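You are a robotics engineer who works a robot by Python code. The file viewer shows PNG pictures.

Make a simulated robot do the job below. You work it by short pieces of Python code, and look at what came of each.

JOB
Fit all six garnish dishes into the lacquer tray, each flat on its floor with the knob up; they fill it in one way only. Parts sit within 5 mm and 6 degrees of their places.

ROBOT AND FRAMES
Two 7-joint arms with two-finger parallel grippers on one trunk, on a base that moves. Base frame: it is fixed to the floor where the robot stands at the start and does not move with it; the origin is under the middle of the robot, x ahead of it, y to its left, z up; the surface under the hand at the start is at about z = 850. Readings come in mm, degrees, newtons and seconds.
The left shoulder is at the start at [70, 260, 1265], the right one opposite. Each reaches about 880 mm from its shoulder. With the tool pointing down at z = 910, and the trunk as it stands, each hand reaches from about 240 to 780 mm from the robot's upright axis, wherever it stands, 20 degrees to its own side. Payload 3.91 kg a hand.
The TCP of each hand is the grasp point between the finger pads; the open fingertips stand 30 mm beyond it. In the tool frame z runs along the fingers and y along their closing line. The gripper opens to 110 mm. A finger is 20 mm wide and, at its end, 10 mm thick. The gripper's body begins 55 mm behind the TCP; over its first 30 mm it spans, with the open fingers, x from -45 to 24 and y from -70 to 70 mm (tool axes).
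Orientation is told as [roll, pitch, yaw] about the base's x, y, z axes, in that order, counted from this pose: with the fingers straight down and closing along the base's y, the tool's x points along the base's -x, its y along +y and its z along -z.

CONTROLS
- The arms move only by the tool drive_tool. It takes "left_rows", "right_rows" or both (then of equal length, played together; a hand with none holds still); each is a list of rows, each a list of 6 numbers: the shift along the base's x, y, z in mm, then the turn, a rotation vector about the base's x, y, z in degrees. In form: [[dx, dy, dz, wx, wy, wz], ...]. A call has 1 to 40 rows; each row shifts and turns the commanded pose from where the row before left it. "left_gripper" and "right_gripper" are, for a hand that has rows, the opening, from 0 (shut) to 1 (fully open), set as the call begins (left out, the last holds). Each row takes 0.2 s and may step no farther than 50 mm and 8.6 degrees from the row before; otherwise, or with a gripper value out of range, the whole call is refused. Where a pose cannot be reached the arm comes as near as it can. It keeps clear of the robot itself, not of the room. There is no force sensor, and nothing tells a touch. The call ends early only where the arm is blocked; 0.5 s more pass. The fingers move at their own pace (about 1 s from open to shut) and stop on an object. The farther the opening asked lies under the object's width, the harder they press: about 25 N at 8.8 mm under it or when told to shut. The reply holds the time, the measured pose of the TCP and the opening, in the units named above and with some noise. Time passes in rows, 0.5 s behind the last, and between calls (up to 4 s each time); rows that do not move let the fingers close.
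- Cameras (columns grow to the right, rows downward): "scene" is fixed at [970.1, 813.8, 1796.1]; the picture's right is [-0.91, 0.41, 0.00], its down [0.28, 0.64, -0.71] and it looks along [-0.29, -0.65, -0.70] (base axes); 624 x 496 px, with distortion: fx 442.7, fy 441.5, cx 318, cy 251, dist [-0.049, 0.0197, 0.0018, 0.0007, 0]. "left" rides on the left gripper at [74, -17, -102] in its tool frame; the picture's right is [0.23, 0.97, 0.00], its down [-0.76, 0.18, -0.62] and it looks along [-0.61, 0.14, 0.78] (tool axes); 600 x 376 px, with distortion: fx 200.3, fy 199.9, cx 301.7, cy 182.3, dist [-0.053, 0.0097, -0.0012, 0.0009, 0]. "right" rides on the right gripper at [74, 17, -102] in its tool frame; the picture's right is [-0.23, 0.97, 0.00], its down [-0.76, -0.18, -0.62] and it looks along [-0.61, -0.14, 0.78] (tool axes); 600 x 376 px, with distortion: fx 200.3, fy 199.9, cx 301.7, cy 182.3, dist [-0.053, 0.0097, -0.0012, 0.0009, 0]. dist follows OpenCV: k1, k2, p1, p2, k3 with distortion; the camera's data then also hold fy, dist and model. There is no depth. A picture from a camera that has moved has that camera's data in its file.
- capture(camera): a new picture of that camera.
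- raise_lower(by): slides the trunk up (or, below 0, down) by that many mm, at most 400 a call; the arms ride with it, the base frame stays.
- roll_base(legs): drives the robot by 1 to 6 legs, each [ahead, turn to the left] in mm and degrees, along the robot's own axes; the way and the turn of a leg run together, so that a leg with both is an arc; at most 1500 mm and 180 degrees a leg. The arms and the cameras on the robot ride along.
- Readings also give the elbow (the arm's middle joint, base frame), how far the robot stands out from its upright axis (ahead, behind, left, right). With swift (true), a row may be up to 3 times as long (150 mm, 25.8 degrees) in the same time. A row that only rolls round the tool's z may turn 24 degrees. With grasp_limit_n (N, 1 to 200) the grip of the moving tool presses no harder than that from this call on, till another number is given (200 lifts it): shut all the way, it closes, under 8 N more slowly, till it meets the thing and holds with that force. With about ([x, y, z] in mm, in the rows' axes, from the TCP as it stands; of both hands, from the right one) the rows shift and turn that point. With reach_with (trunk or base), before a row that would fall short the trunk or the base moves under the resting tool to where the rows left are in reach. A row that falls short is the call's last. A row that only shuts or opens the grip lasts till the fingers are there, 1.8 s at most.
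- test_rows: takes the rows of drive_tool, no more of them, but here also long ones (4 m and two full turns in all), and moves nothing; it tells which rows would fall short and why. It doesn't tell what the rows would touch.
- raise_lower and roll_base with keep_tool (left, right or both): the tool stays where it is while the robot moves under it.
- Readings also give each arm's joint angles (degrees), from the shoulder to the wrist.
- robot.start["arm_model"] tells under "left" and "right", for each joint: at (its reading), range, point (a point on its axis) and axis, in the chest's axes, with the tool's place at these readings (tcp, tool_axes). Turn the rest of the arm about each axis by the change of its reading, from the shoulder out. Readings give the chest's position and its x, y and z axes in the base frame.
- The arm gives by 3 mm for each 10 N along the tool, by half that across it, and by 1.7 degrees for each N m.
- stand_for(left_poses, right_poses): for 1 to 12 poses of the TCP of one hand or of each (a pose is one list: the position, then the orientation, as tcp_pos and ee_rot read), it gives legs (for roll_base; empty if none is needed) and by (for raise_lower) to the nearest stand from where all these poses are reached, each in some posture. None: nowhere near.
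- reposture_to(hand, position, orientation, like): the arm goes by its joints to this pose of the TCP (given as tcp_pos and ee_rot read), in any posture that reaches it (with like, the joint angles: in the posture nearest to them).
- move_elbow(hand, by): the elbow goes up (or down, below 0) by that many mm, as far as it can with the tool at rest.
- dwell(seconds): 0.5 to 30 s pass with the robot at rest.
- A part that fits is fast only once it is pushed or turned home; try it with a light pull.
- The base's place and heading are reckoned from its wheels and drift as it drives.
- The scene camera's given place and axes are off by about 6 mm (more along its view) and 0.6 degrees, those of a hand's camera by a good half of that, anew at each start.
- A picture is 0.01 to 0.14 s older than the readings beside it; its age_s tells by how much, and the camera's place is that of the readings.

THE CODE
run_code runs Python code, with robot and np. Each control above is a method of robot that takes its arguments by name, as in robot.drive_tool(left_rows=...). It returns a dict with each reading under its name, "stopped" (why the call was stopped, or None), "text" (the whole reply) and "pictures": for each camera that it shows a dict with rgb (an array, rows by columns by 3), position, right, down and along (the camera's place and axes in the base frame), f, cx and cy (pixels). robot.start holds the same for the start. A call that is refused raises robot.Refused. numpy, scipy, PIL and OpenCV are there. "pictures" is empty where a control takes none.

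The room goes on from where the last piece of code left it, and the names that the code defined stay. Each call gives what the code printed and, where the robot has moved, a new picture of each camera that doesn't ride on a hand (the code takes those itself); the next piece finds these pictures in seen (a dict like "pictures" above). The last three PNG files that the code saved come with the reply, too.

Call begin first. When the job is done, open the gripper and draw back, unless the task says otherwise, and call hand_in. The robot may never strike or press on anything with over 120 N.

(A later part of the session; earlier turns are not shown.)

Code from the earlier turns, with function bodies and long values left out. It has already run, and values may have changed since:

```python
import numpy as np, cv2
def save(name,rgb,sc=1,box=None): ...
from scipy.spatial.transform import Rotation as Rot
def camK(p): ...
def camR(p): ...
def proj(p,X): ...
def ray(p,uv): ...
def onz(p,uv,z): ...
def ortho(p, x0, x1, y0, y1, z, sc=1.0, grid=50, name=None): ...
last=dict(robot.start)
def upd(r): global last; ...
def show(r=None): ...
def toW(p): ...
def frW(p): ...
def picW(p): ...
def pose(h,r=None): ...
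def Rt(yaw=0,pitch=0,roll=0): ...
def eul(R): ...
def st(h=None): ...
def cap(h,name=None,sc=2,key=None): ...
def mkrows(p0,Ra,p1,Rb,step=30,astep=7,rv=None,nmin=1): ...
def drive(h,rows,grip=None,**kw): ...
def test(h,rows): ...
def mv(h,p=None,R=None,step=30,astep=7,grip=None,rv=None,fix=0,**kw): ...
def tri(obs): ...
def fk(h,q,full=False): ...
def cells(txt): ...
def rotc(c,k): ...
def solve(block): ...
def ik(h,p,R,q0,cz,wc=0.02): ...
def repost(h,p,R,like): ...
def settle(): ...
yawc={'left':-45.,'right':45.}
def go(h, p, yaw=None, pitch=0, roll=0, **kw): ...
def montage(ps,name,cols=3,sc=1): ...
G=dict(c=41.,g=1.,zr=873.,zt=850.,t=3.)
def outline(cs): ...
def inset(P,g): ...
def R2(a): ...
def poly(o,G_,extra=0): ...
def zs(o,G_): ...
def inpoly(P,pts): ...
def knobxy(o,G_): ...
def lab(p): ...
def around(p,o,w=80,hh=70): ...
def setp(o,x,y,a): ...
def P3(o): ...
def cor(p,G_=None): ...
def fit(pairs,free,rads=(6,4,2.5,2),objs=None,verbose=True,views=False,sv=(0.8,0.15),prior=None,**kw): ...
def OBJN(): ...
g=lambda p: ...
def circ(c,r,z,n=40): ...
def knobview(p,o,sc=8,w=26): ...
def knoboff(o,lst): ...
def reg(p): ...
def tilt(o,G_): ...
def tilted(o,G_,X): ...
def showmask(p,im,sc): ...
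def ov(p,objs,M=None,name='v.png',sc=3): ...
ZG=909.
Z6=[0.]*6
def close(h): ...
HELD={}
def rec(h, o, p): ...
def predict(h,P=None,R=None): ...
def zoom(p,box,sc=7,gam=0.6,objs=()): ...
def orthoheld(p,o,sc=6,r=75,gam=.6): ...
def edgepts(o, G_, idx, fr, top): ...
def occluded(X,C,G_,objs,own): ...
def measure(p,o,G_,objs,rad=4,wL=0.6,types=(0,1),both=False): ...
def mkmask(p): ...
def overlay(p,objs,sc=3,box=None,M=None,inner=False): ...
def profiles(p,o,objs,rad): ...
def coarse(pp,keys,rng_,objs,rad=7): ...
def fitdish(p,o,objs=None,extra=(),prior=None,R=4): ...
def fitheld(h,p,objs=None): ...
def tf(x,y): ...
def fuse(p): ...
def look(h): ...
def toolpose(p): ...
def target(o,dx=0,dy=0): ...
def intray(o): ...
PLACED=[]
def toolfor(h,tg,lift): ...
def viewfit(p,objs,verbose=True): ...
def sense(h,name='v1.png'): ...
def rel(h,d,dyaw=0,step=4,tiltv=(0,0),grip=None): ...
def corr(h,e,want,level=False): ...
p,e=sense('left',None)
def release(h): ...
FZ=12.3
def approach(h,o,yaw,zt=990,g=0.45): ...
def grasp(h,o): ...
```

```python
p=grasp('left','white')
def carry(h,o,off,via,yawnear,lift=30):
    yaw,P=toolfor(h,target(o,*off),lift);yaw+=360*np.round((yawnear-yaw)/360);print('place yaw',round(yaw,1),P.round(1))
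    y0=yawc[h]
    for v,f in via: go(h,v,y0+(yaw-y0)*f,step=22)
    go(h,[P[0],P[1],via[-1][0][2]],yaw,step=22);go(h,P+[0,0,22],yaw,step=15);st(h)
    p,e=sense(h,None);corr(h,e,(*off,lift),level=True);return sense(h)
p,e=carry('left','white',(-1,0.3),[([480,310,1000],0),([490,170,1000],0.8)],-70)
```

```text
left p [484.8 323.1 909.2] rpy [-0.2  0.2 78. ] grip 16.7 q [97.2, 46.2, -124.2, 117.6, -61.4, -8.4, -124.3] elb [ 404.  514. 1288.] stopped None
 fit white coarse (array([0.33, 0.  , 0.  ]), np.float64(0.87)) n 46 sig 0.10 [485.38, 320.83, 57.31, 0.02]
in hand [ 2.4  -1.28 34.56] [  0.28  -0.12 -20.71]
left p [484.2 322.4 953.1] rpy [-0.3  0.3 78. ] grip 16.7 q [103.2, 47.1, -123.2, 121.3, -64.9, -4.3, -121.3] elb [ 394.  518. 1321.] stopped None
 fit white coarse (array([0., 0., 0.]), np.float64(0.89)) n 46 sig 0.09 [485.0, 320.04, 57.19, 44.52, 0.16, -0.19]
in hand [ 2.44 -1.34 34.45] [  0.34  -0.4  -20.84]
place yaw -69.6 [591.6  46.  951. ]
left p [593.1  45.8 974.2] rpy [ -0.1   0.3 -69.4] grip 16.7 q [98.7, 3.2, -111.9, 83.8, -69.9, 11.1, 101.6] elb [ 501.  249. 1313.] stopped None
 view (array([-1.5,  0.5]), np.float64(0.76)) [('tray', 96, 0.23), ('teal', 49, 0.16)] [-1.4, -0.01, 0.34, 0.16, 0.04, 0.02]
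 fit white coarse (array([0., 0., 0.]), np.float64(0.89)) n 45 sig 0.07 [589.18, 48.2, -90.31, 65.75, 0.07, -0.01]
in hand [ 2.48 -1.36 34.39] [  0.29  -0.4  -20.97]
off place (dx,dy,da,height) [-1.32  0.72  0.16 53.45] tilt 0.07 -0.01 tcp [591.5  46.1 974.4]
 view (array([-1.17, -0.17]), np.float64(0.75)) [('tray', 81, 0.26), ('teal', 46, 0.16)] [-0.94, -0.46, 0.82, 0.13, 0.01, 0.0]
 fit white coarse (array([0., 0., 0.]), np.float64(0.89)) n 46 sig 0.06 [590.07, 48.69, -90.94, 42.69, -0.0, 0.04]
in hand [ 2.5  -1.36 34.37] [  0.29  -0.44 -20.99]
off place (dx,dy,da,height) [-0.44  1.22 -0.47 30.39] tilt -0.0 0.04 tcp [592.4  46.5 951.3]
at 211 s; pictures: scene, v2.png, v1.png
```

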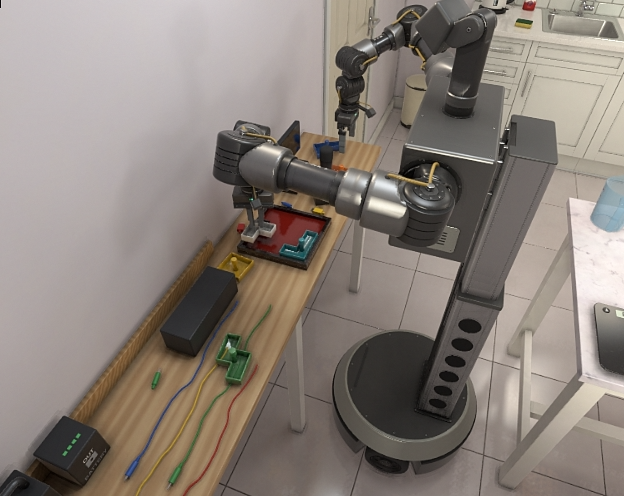

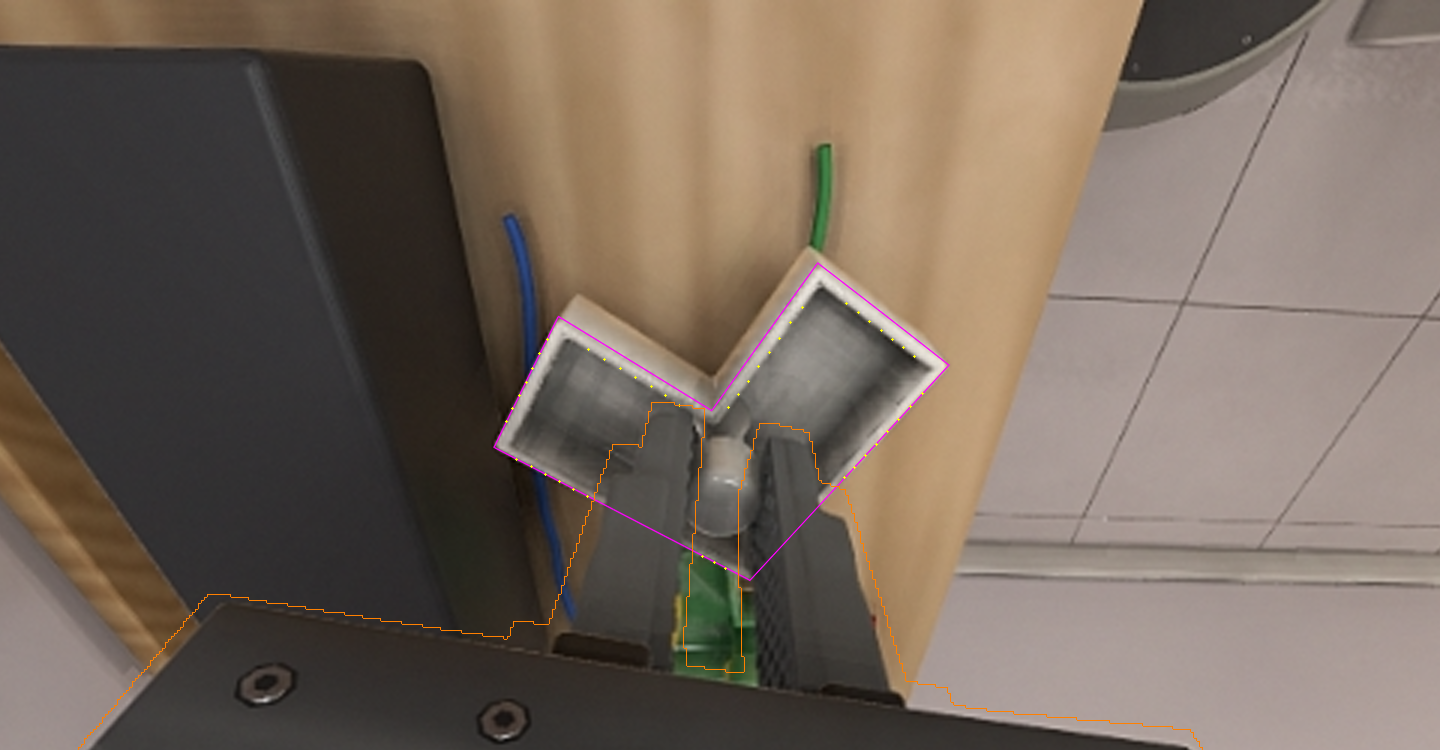

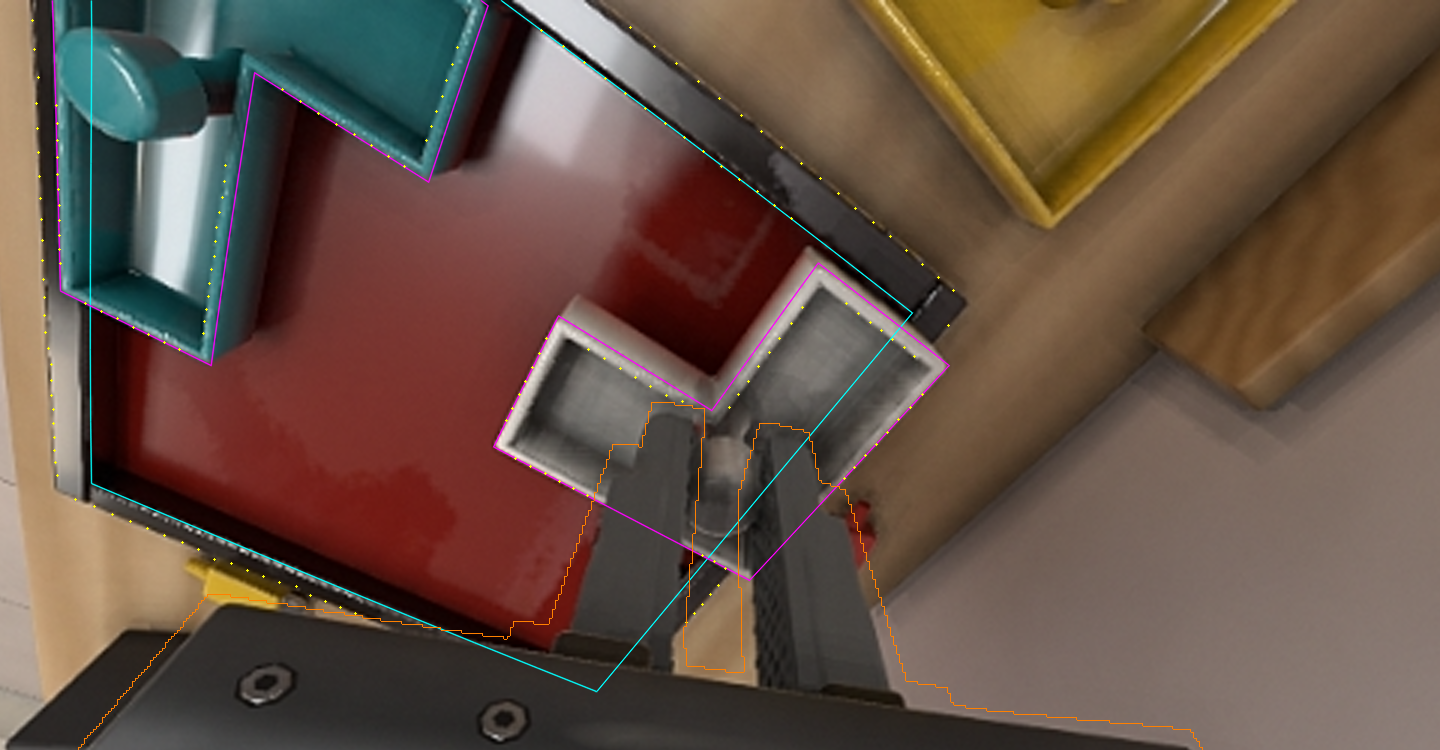

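```python
def servo(h,e,want,tol=0.4,n=4):
    for i in range(n):
        corr(h,e,want);p,e=sense(h,None)
        if np.abs(e[:2]-want[:2]).max()<tol and abs(e[2])<0.25: break
    return p,e
def sane(h,ref,e,zwant):
    o,t,Ro=HELD[h];dt=np.linalg.norm(t-ref[1]);da=np.degrees(Rot.from_matrix(Ro@ref[2].T).magnitude())
    ok=dt<0.8 and da<0.9 and e[3]-zwant<1.3
    if not ok: print('HALT: in-hand shift %.2f mm %.2f deg, height %.2f for %.2f'%(dt,da,e[3],zwant))
    return ok
def insert(h,e,enter,final,steps=(19,14,9,3)):
    o=HELD[h][0]
    p,e=servo(h,e,np.r_[enter,24.5]);ref=HELD[h]
    for z in steps:
        corr(h,e,(*enter,z));p,e=sense(h,None)
        if not sane(h,ref,e,z): ov(p,['tray']+PLACED+[o]);return False,e
    corr(h,e,(*final,1.5));p,e=sense(h,None)
    corr(h,e,(*final,-1.0));p,e=sense(h)
    return abs(e[3])<0.8,e
import io,contextlib
def quiet(f,*a,**k):
    b=io.StringIO()
    try:
        with contextlib.redirect_stdout(b): return f(*a,**k)
    finally: print('\n'.join(l for l in b.getvalue().splitlines() if not l.startswith((' view',' fit'))))
ok,e=quiet(insert,'left',e,(-1,0.3),(0.7,0.5));print(ok)
```

```text
in hand [ 2.5  -1.37 34.38] [  0.3   -0.44 -20.97]
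off place (dx,dy,da,height) [-1.71  0.87  0.04 25.2 ] tilt 0.03 -0.01 tcp [591.1  46.2 946.1]
in hand [ 2.49 -1.37 34.38] [  0.3   -0.45 -20.98]
off place (dx,dy,da,height) [-1.19 -0.22  0.03 24.42] tilt -0.02 0.01 tcp [591.7  45.2 945.4]
in hand [ 2.49 -1.37 34.39] [  0.3   -0.46 -20.98]
off place (dx,dy,da,height) [-1.27  0.53  0.05 23.94] tilt 0.03 0.03 tcp [591.6  45.9 944.9]
in hand [ 2.49 -1.37 34.4 ] [  0.3   -0.46 -20.98]
off place (dx,dy,da,height) [-0.75  0.19  0.02 18.89] tilt 0.04 0.08 tcp [592.1  45.5 939.8]
in hand [ 2.47 -1.38 34.45] [  0.26  -0.5  -20.97]
off place (dx,dy,da,height) [-1.    0.46  0.06 15.07] tilt -0.02 0.17 tcp [591.9  45.8 936.1]
in hand [ 2.47 -1.37 34.4 ] [  0.34  -0.5  -21.  ]
off place (dx,dy,da,height) [-0.53  0.12  0.    9.52] tilt 0.04 0.03 tcp [592.3  45.4 930.5]
in hand [ 2.48 -1.36 34.4 ] [  0.32  -0.44 -20.98]
off place (dx,dy,da,height) [-1.26  0.56  0.05  2.03] tilt 0.13 0.12 tcp [591.7  45.9 923. ]
in hand [ 2.49 -1.36 34.39] [  0.32  -0.43 -20.98]
off place (dx,dy,da,height) [1.2  0.96 0.05 0.99] tilt 0.1 0.08 tcp [594.1  46.3 921.9]
in hand [ 2.46 -1.38 34.38] [  0.35  -0.51 -20.97]
off place (dx,dy,da,height) [ 0.78 -0.28  0.06  0.13] tilt 0.01 0.03 tcp [593.7  45.  921.1]
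True
at 222 s; pictures: scene, v1.png
```

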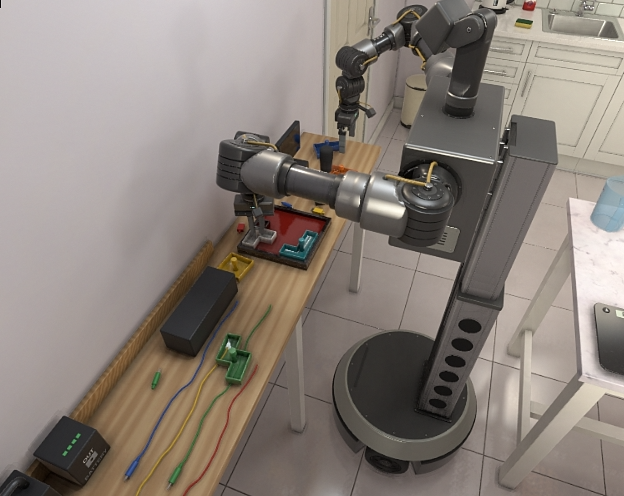

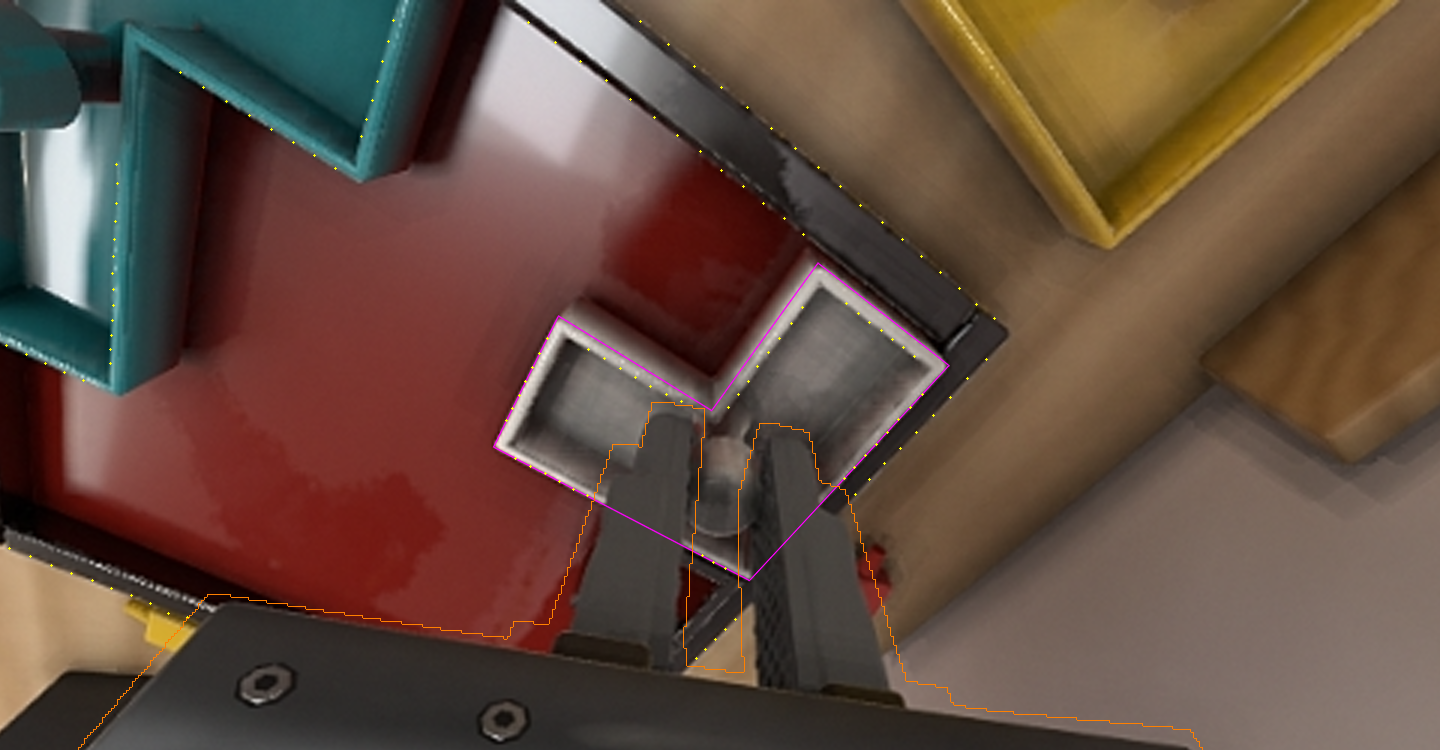

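```python
quiet(release,'left');import shutil;shutil.copy('v1.png','v2.png')
def corr(h,e,want,level=False,gain=0.7):
    o=HELD[h][0];dxy=R2(G['traya'])@(np.array(want[:2])-e[:2]);n=np.linalg.norm(dxy)
    if n>1e-6: dxy*=max(gain*n,n-0.35)/n
    d=np.r_[dxy,want[2]-e[3]]
    da=-e[2]*(1 if abs(e[2])>.6 else 0.7) if abs(e[2])>0.08 else 0
    tv=(-G[o+'p'],-G[o+'q']) if level else (0,0)
    P,R=pose(h);arm=R@HELD[h][1];d-=np.cross(np.radians([tv[0],tv[1],da]),arm)
    rel(h,d,da,tiltv=tv)
go('left',[560,80,1000],-80)
ok=approach('left','green',-150)
```

```text
left p [595.   44.7 920.3] rpy [ -0.2   0.5 -69.3] grip 36.7 q [93.0, 1.9, -114.2, 79.5, -67.1, 7.4, 99.0] elb [ 502.  239. 1272.] stopped None
rests at [0.05 0.1  0.09 0.4 ]
rests at [ 0.14 -0.02  0.08  0.  ]
 fit green coarse (array([0.33, 0.67, 0.  ]), np.float64(0.81)) n 65 sig 0.15 [472.48, 448.07, 6.67]
shift [0.46 0.61 0.06]
 fit green coarse (array([-0.67,  0.  ,  0.  ]), np.float64(0.78)) n 58 sig 0.14 [471.9, 448.03, 6.71]
 fit green coarse (array([-0.33,  0.  ,  0.  ]), np.float64(0.78)) n 54 sig 0.19 [471.67, 447.87, 6.76]
left p [471.5 448.5 908.4] rpy [-2.000e-01  1.000e-01 -1.497e+02] grip 49.7 q [100.8, 63.2, -126.3, 111.5, -63.6, -5.1, -14.2] elb [ 317.  586. 1280.] stopped None
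knob-tcp [ 0.19 -0.5   0.21]
at 235 s; pictures: scene, v2.png, v0.png, v1.png
```

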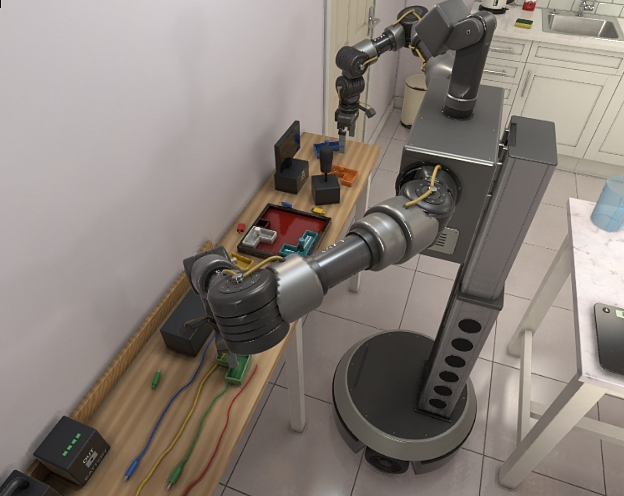

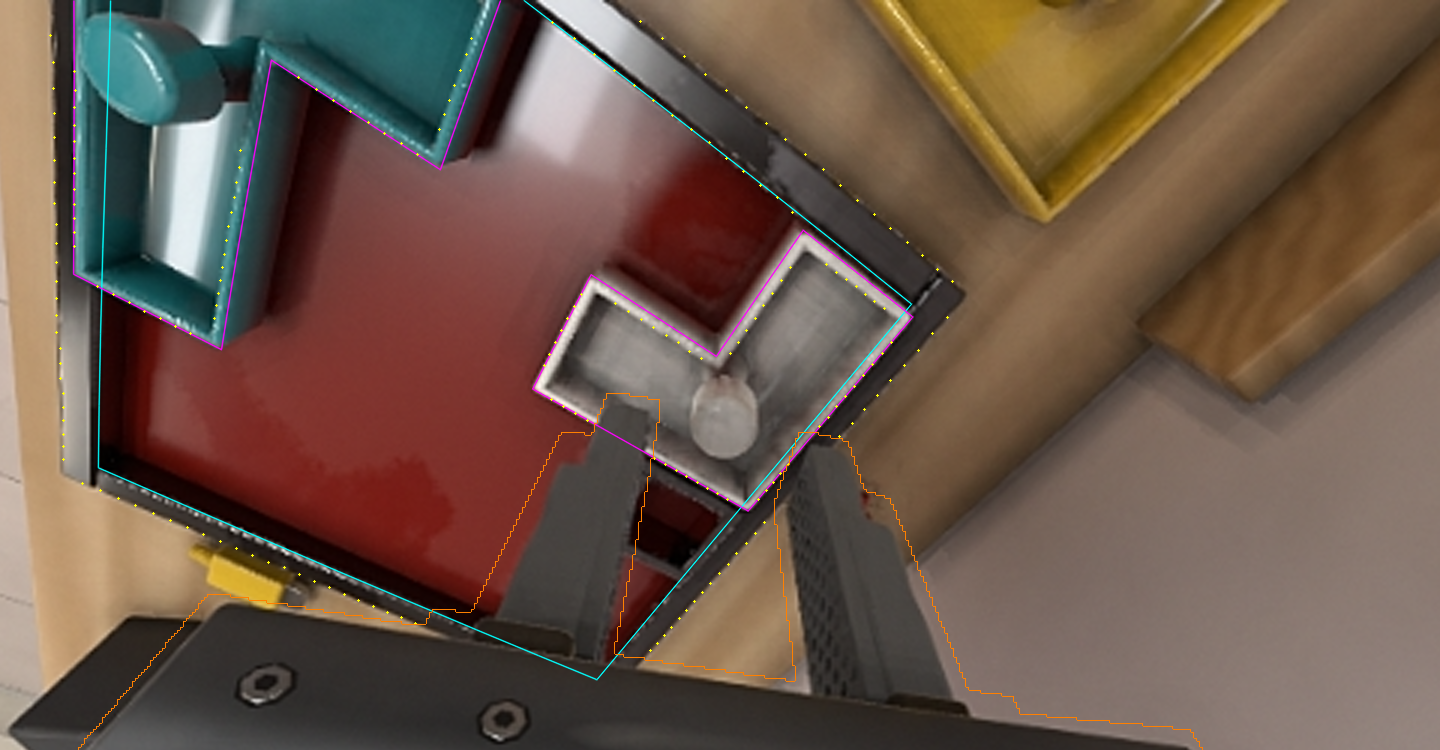

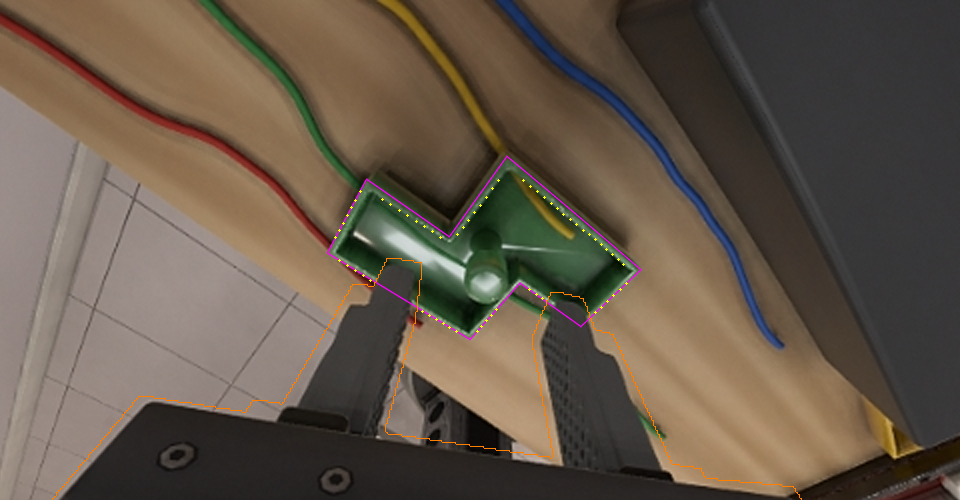

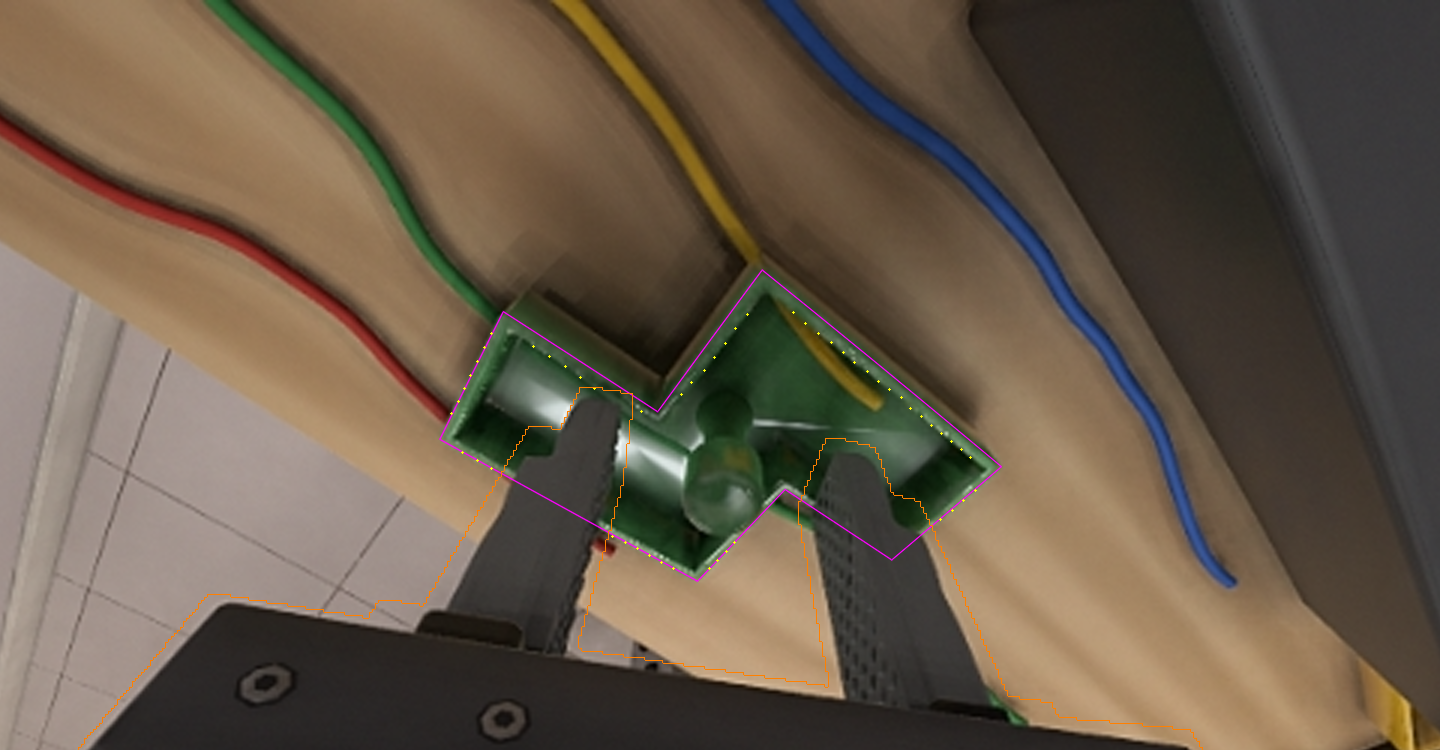

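```python
p=quiet(grasp,'left','green')
p,e=carry('left','green',(-0.3,0.1),[([470,430,1000],0),([490,200,1000],0.8)],-70)
```

```text
left p [471.5 448.4 908.3] rpy [-2.000e-01  1.000e-01 -1.497e+02] grip 17.0 q [100.8, 63.2, -126.3, 111.5, -63.6, -5.1, -14.2] elb [ 317.  586. 1280.] stopped None
in hand [ 0.7   0.13 33.93] [-1.7000e-01  2.0000e-02  1.5654e+02]
left p [472.8 447.4 954.5] rpy [-2.000e-01  1.000e-01 -1.497e+02] grip 17.0 q [106.8, 64.8, -123.9, 114.5, -70.4, -1.3, -12.3] elb [ 303.  589. 1301.] stopped None
in hand [ 0.72  0.17 34.02] [-1.7000e-01  1.0000e-01  1.5655e+02]
place yaw -67.0 [523.9  54.  950.6]
left p [524.9  54.4 973.6] rpy [  0.2   0.  -67.1] grip 17.0 q [99.9, 6.9, -110.8, 103.0, -68.7, 5.1, 118.3] elb [ 500.  274. 1320.] stopped None
 view (array([-1.17,  0.83]), np.float64(0.77)) [('tray', 69, 0.27), ('teal', 66, 0.18)] [-1.49, 0.21, -0.58, 0.05, -0.01, 0.03]
 fit green coarse (array([0., 0., 0.]), np.float64(0.82)) n 61 sig 0.14 [523.26, 55.47, 89.64, 65.2, -0.06, -0.45]
in hand [ 8.500e-01 -1.000e-02  3.379e+01] [-3.6000e-01  1.2000e-01  1.5667e+02]
off place (dx,dy,da,height) [-0.84  0.8   0.1  52.9 ] tilt -0.06 -0.45 tcp [523.5  54.7 973.3]
 view (array([-0.5 ,  0.83]), np.float64(0.78)) [('tray', 50, 0.19), ('teal', 61, 0.22), ('white', 16, 0.07)] [-0.77, 0.48, -0.17, 0.06, -0.12, -0.06]
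 fit green coarse (array([0., 0., 0.]), np.float64(0.81)) n 61 sig 0.16 [523.52, 56.11, 89.58, 41.93, -0.1, -0.41]
in hand [ 0.84 -0.05 33.76] [ -0.48   0.21 156.64]
off place (dx,dy,da,height) [-0.58  1.44  0.04 29.63] tilt -0.1 -0.41 tcp [523.9  55.3 950. ]
at 248 s; pictures: scene, v2.png, v1.png
```

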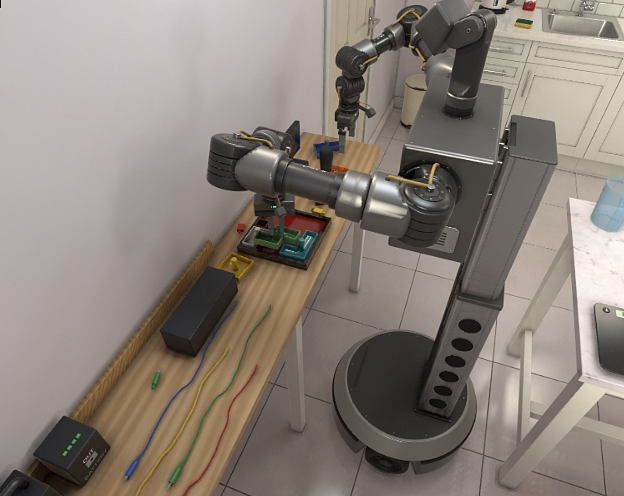

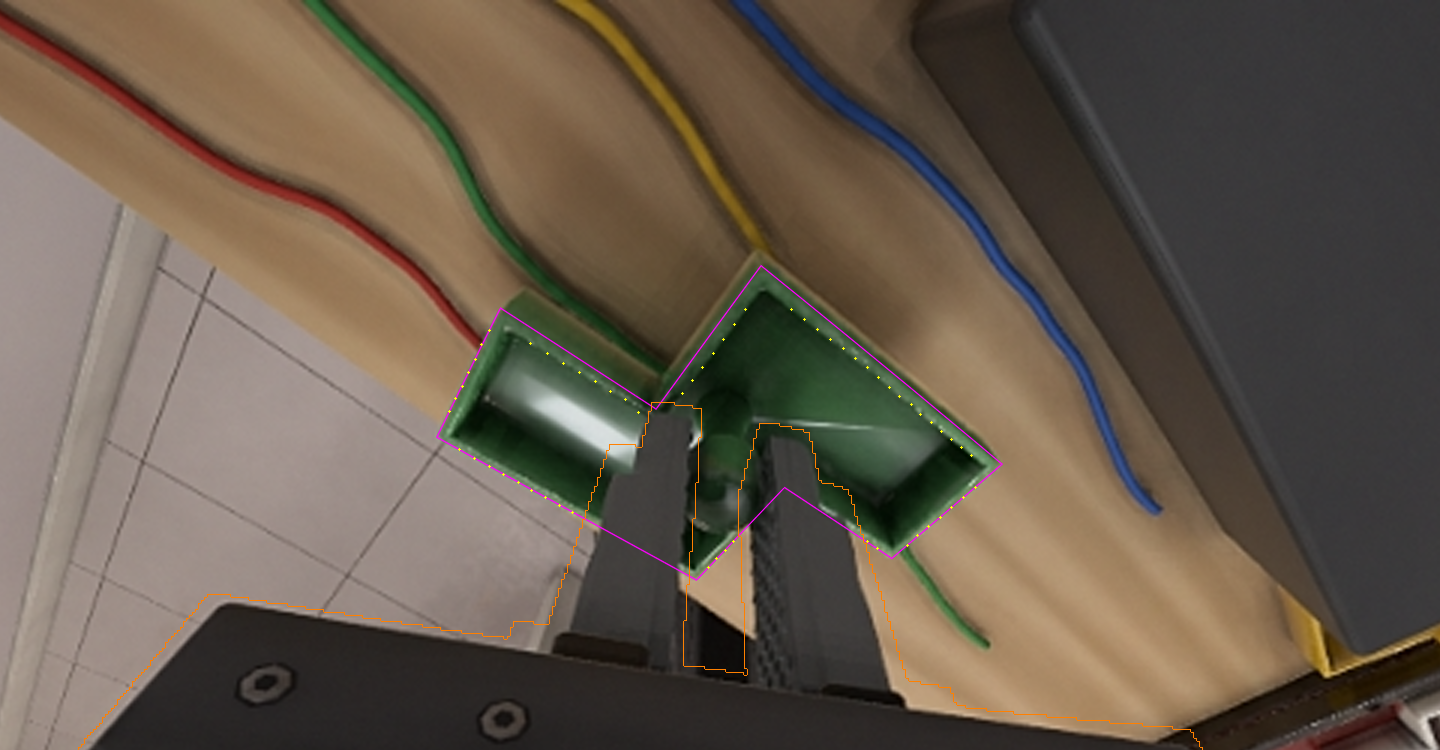

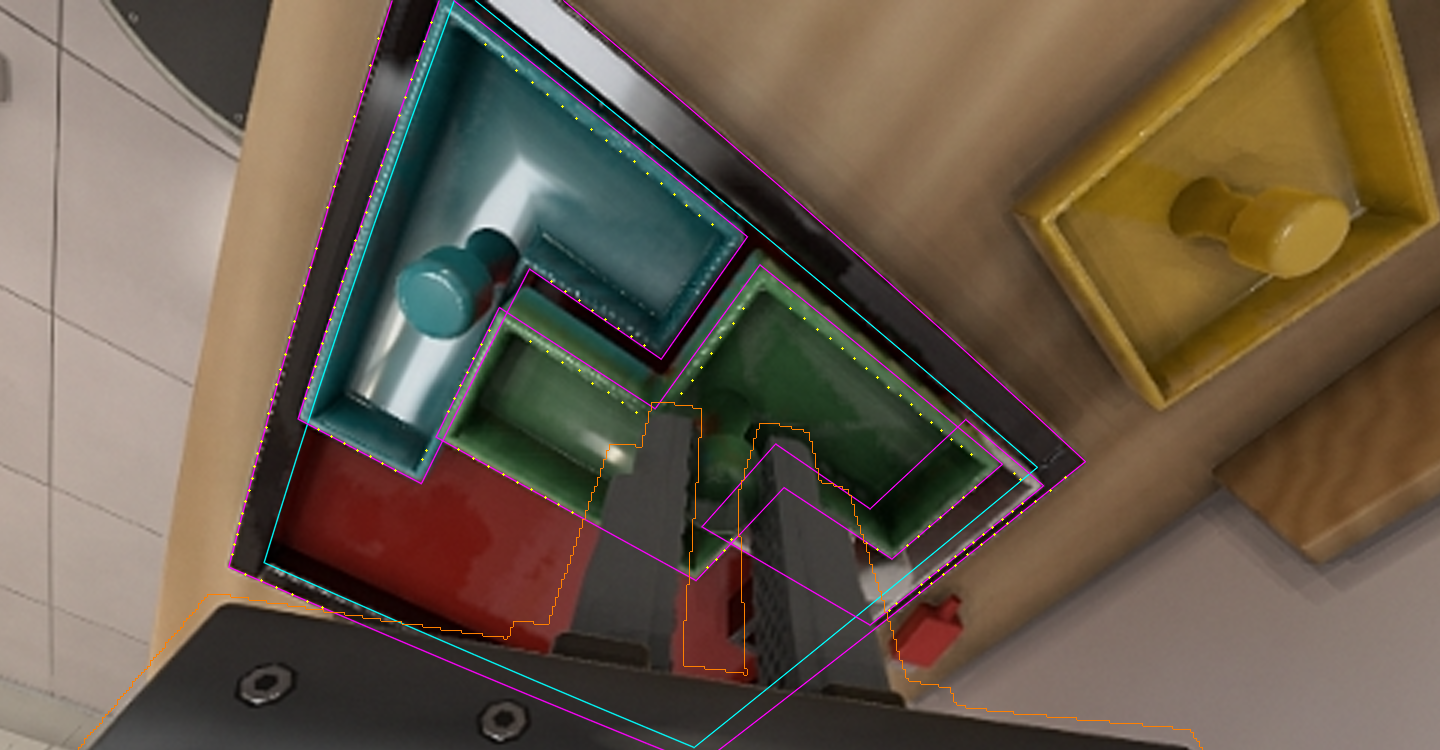

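```python
ok,e=quiet(insert,'left',e,(-0.3,0.1),(-0.3,0.5));print(ok)
```

```text
in hand [ 0.83 -0.04 33.8 ] [ -0.48   0.24 156.66]
off place (dx,dy,da,height) [-0.78 -0.58  0.06 24.78] tilt -0.09 -0.34 tcp [523.7  53.2 945.2]
in hand [ 7.700e-01 -1.000e-02  3.394e+01] [ -0.48   0.3  156.68]
off place (dx,dy,da,height) [-0.25  0.28  0.09 23.51] tilt -0.21 -0.37 tcp [524.2  54.2 944. ]
in hand [ 7.500e-01 -1.000e-02  3.402e+01] [ -0.51   0.43 156.65]
off place (dx,dy,da,height) [-0.48  0.21  0.09 18.55] tilt -0.35 -0.44 tcp [524.   54.1 939.1]
in hand [ 7.300e-01 -2.000e-02  3.405e+01] [ -0.52   0.48 156.64]
off place (dx,dy,da,height) [-0.14 -0.3   0.05 14.11] tilt -0.38 -0.43 tcp [524.3  53.6 934.7]
in hand [ 7.400e-01 -3.000e-02  3.407e+01] [ -0.54   0.59 156.62]
off place (dx,dy,da,height) [-0.1  -0.02  0.    8.45] tilt -0.4 -0.37 tcp [524.4  53.9 929.1]
in hand [ 0.72 -0.05 34.22] [ -0.4    0.61 156.63]
off place (dx,dy,da,height) [-0.62 -0.6   0.04  3.5 ] tilt -0.44 -0.23 tcp [523.9  53.3 924.3]
in hand [6.700e-01 1.000e-02 3.424e+01] [ -0.49   0.67 156.61]
off place (dx,dy,da,height) [0.2  0.84 0.01 1.3 ] tilt -0.49 -0.32 tcp [524.7  54.8 922.1]
in hand [ 0.67  0.05 34.21] [ -0.65   0.72 156.66]
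off place (dx,dy,da,height) [-0.45  0.34  0.08 -0.32] tilt -0.57 -0.52 tcp [523.9  54.3 920.5]
True
at 259 s; pictures: scene, v1.png
```

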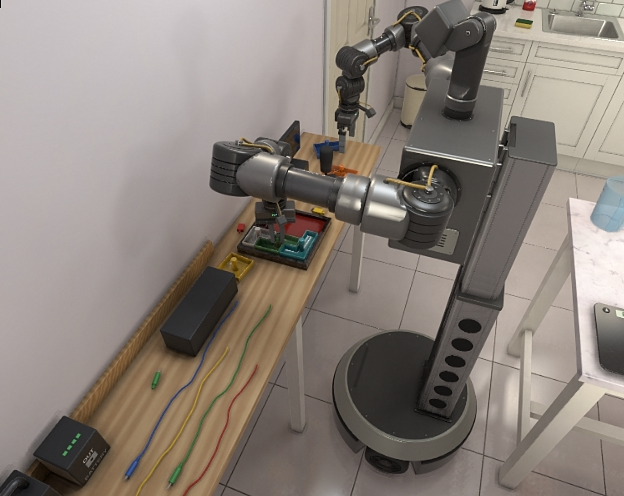

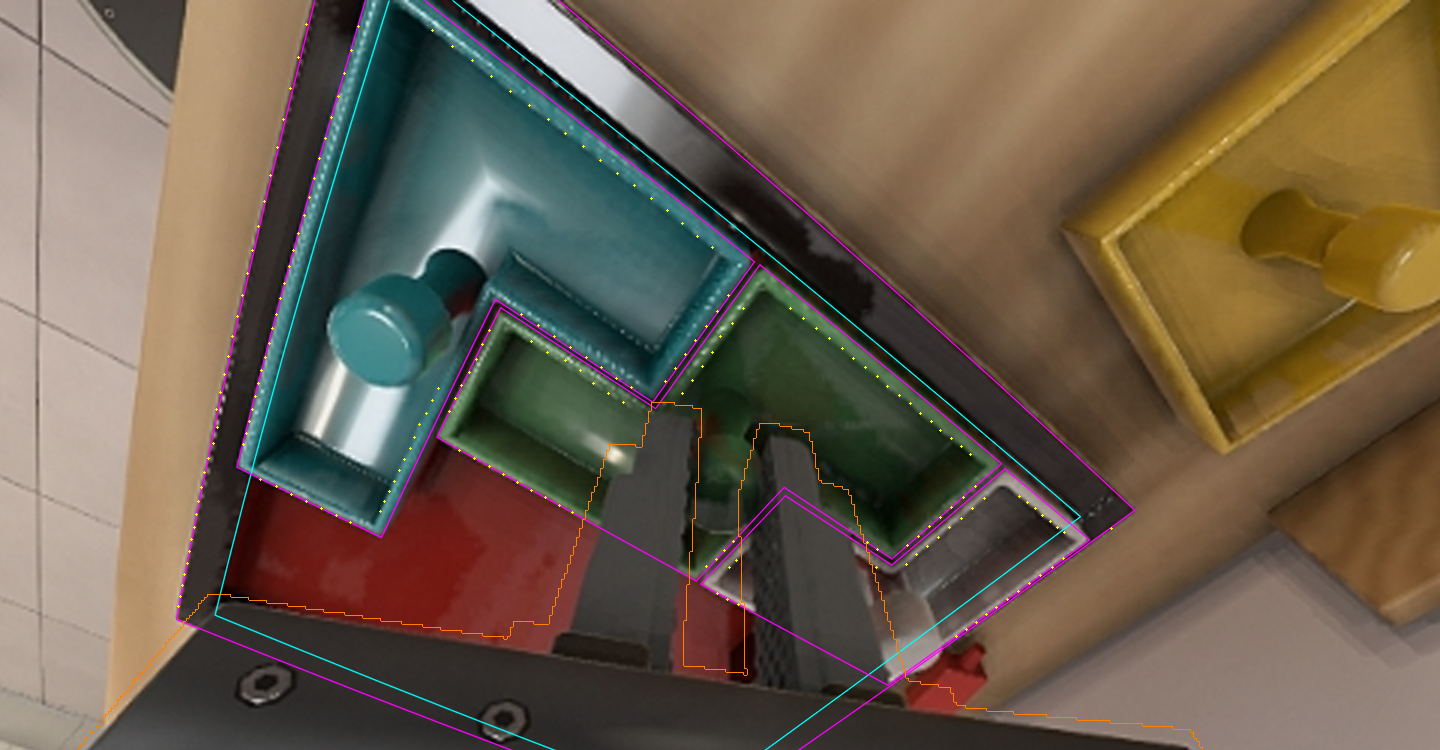

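```python
quiet(release,'left');shutil.copy('v1.png','v2.png')
go('left',[540,80,1000],-60)
ok=approach('left','yellow',-50,g=0.4)
P,R=pose('left');print(test('left',mkrows(P,R,P+[0,0,90],R,50)+mkrows(P+[0,0,90],R,[583,-66,1000],Rt(-43),50)+mkrows(np.array([583,-66,1000]),R,[583,-66,918],R,50))['text'])
print(ik('left',np.array([583-53,-66,920]),Rt(-43),np.array(last['left_joint angles']),1265,0.2))
```

```text
left p [526.2  55.2 920.1] rpy [ -0.2   0.1 -66.9] grip 35.8 q [95.4, 5.7, -114.7, 99.5, -65.4, 1.6, 116.0] elb [ 503.  268. 1287.] stopped None
rests at [-0.43  0.94  0.02 -0.25]
rests at [-0.52  1.01 -0.05  0.  ]
 fit yellow coarse (array([ 1.33, -0.67,  0.  ]), np.float64(0.79)) n 73 sig 0.14 [608.57, 174.49, -7.5]
shift [ 1.25 -0.67 -0.13]
 fit yellow coarse (array([-1.  ,  0.67,  0.  ]), np.float64(0.78)) n 68 sig 0.15 [607.49, 175.28, -7.49]
 fit yellow coarse (array([ 0.67, -0.33,  0.  ]), np.float64(0.8)) n 69 sig 0.15 [608.14, 174.95, -7.54]
left p [608.7 175.3 909.7] rpy [  0.4  -0.5 -50.3] grip 44.1 q [94.2, 18.9, -118.2, 88.1, -62.9, 4.3, 109.2] elb [ 488.  354. 1278.] stopped None
knob-tcp [ 0.19 -0.37 -0.56]
every row is in reach
(array([  92.82995299,  -15.29183452, -116.72233067,   63.97783951,
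        -66.05155619,   14.1896141 ,  128.63647719]), np.float64(0.04676865323140164), array([ 77.17004701,   7.70816548,  30.27766933,  61.97783951,
        17.94844381, 100.8103859 ,  43.36352281]))
at 270 s; pictures: scene, v2.png, v0.png, v1.png
```

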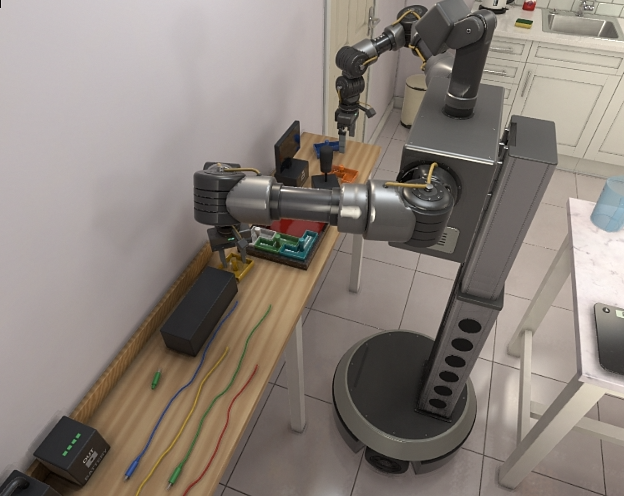

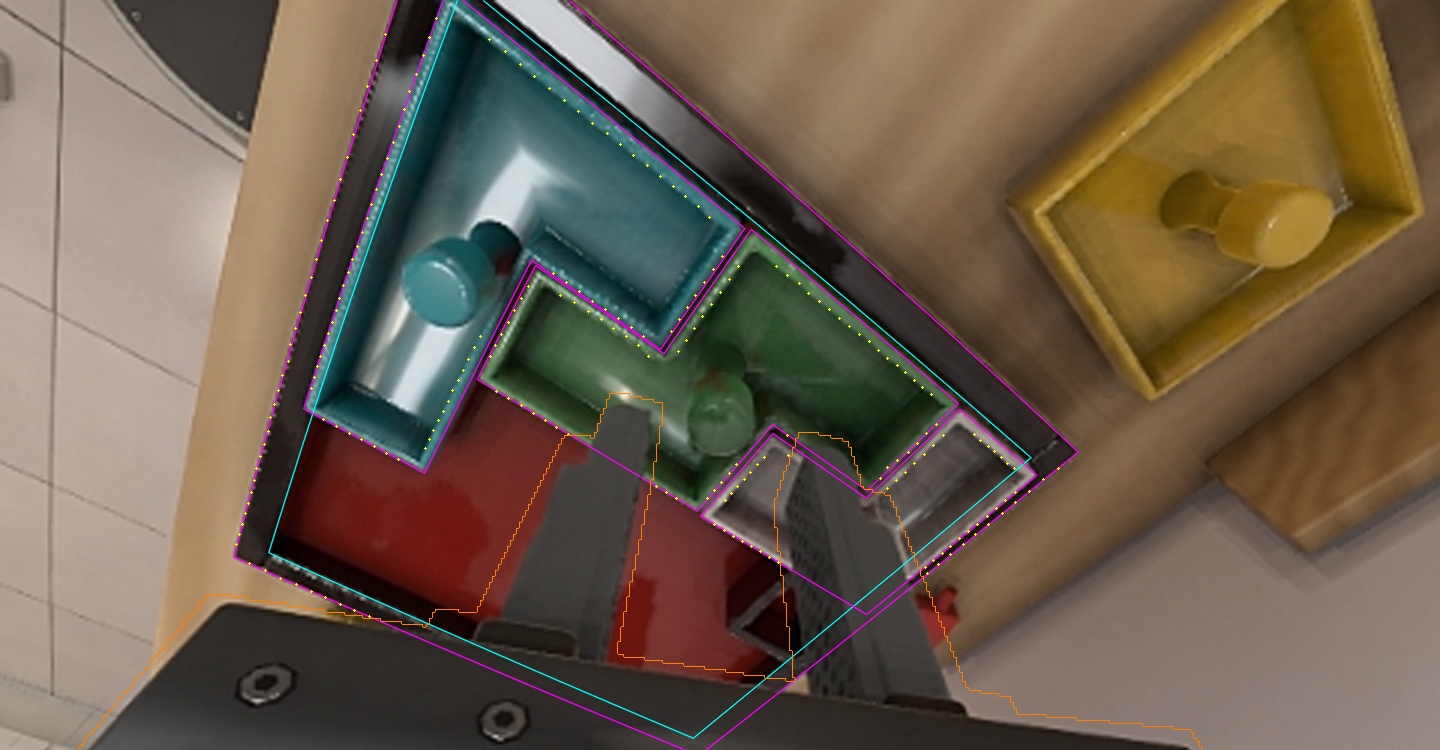

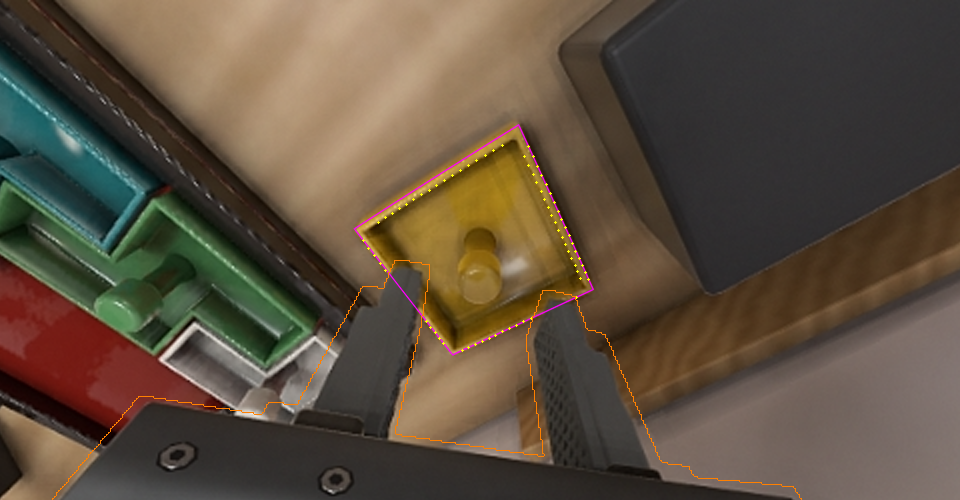

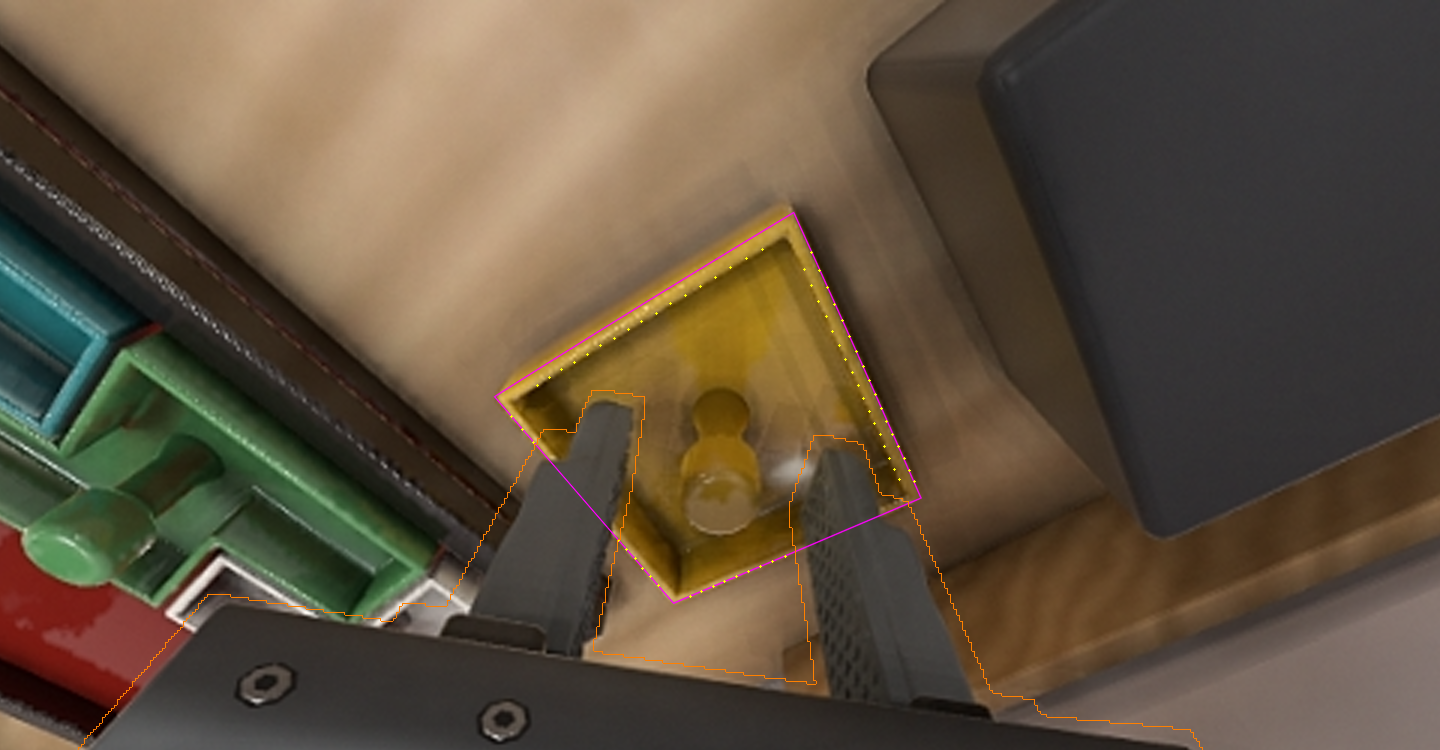

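```python
p=quiet(grasp,'left','yellow')
p,e=carry('left','yellow',(-1,-0.3),[([600,165,995],0),([575,40,995],0.8)],-43)
```

```text
left p [609.  175.2 909.6] rpy [  0.5  -0.5 -50.4] grip 16.8 q [94.1, 18.8, -118.2, 88.0, -63.0, 4.3, 109.2] elb [ 492.  356. 1275.] stopped None
in hand [ 0.11 -0.11 35.03] [-2.00e-02  6.90e-01  4.27e+01]
left p [607.5 174.7 954.6] rpy [  0.2  -0.5 -50.4] grip 16.8 q [98.8, 19.6, -116.8, 91.2, -65.7, 7.4, 111.1] elb [ 487.  360. 1311.] stopped None
in hand [ 0.16 -0.13 34.88] [-1.000e-02  6.300e-01  4.278e+01]
place yaw -43.2 [582.1 -65.7 951.5]
left p [584.5 -65.6 975. ] rpy [  0.3   0.1 -43.1] grip 16.8 q [97.7, -13.4, -111.4, 67.3, -71.5, 15.6, 128.8] elb [ 481.  142. 1302.] stopped None
 view (array([-1.5 ,  0.17]), np.float64(0.77)) [('tray', 45, 0.17), ('white', 63, 0.11), ('green', 22, 0.1)] [-1.22, 0.87, -0.53, -0.13, 0.01, -0.05]
 fit yellow coarse (array([0., 0., 0.]), np.float64(0.82)) n 67 sig 0.13 [582.59, -64.21, -0.41, 65.19, 0.21, 0.53]
in hand [ 0.25 -0.06 34.79] [2.000e-02 6.200e-01 4.274e+01]
off place (dx,dy,da,height) [-3.500e-01  1.230e+00  5.000e-02  5.289e+01] tilt 0.21 0.53 tcp [582.8 -64.5 974.3]
 view (array([-1.17,  0.17]), np.float64(0.82)) [('tray', 46, 0.14), ('white', 63, 0.08), ('green', 21, 0.18)] [-1.33, 0.55, 0.23, -0.09, -0.01, -0.04]
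 fit yellow coarse (array([0., 0., 0.]), np.float64(0.8)) n 67 sig 0.12 [581.79, -64.98, -0.4, 41.48, -0.24, 0.26]
in hand [ 0.3  -0.06 34.71] [4.000e-02 5.800e-01 4.278e+01]
off place (dx,dy,da,height) [-1.14  0.46  0.07 29.18] tilt -0.24 0.26 tcp [581.9 -65.  950.5]
at 283 s; pictures: scene, v2.png, v1.png
```

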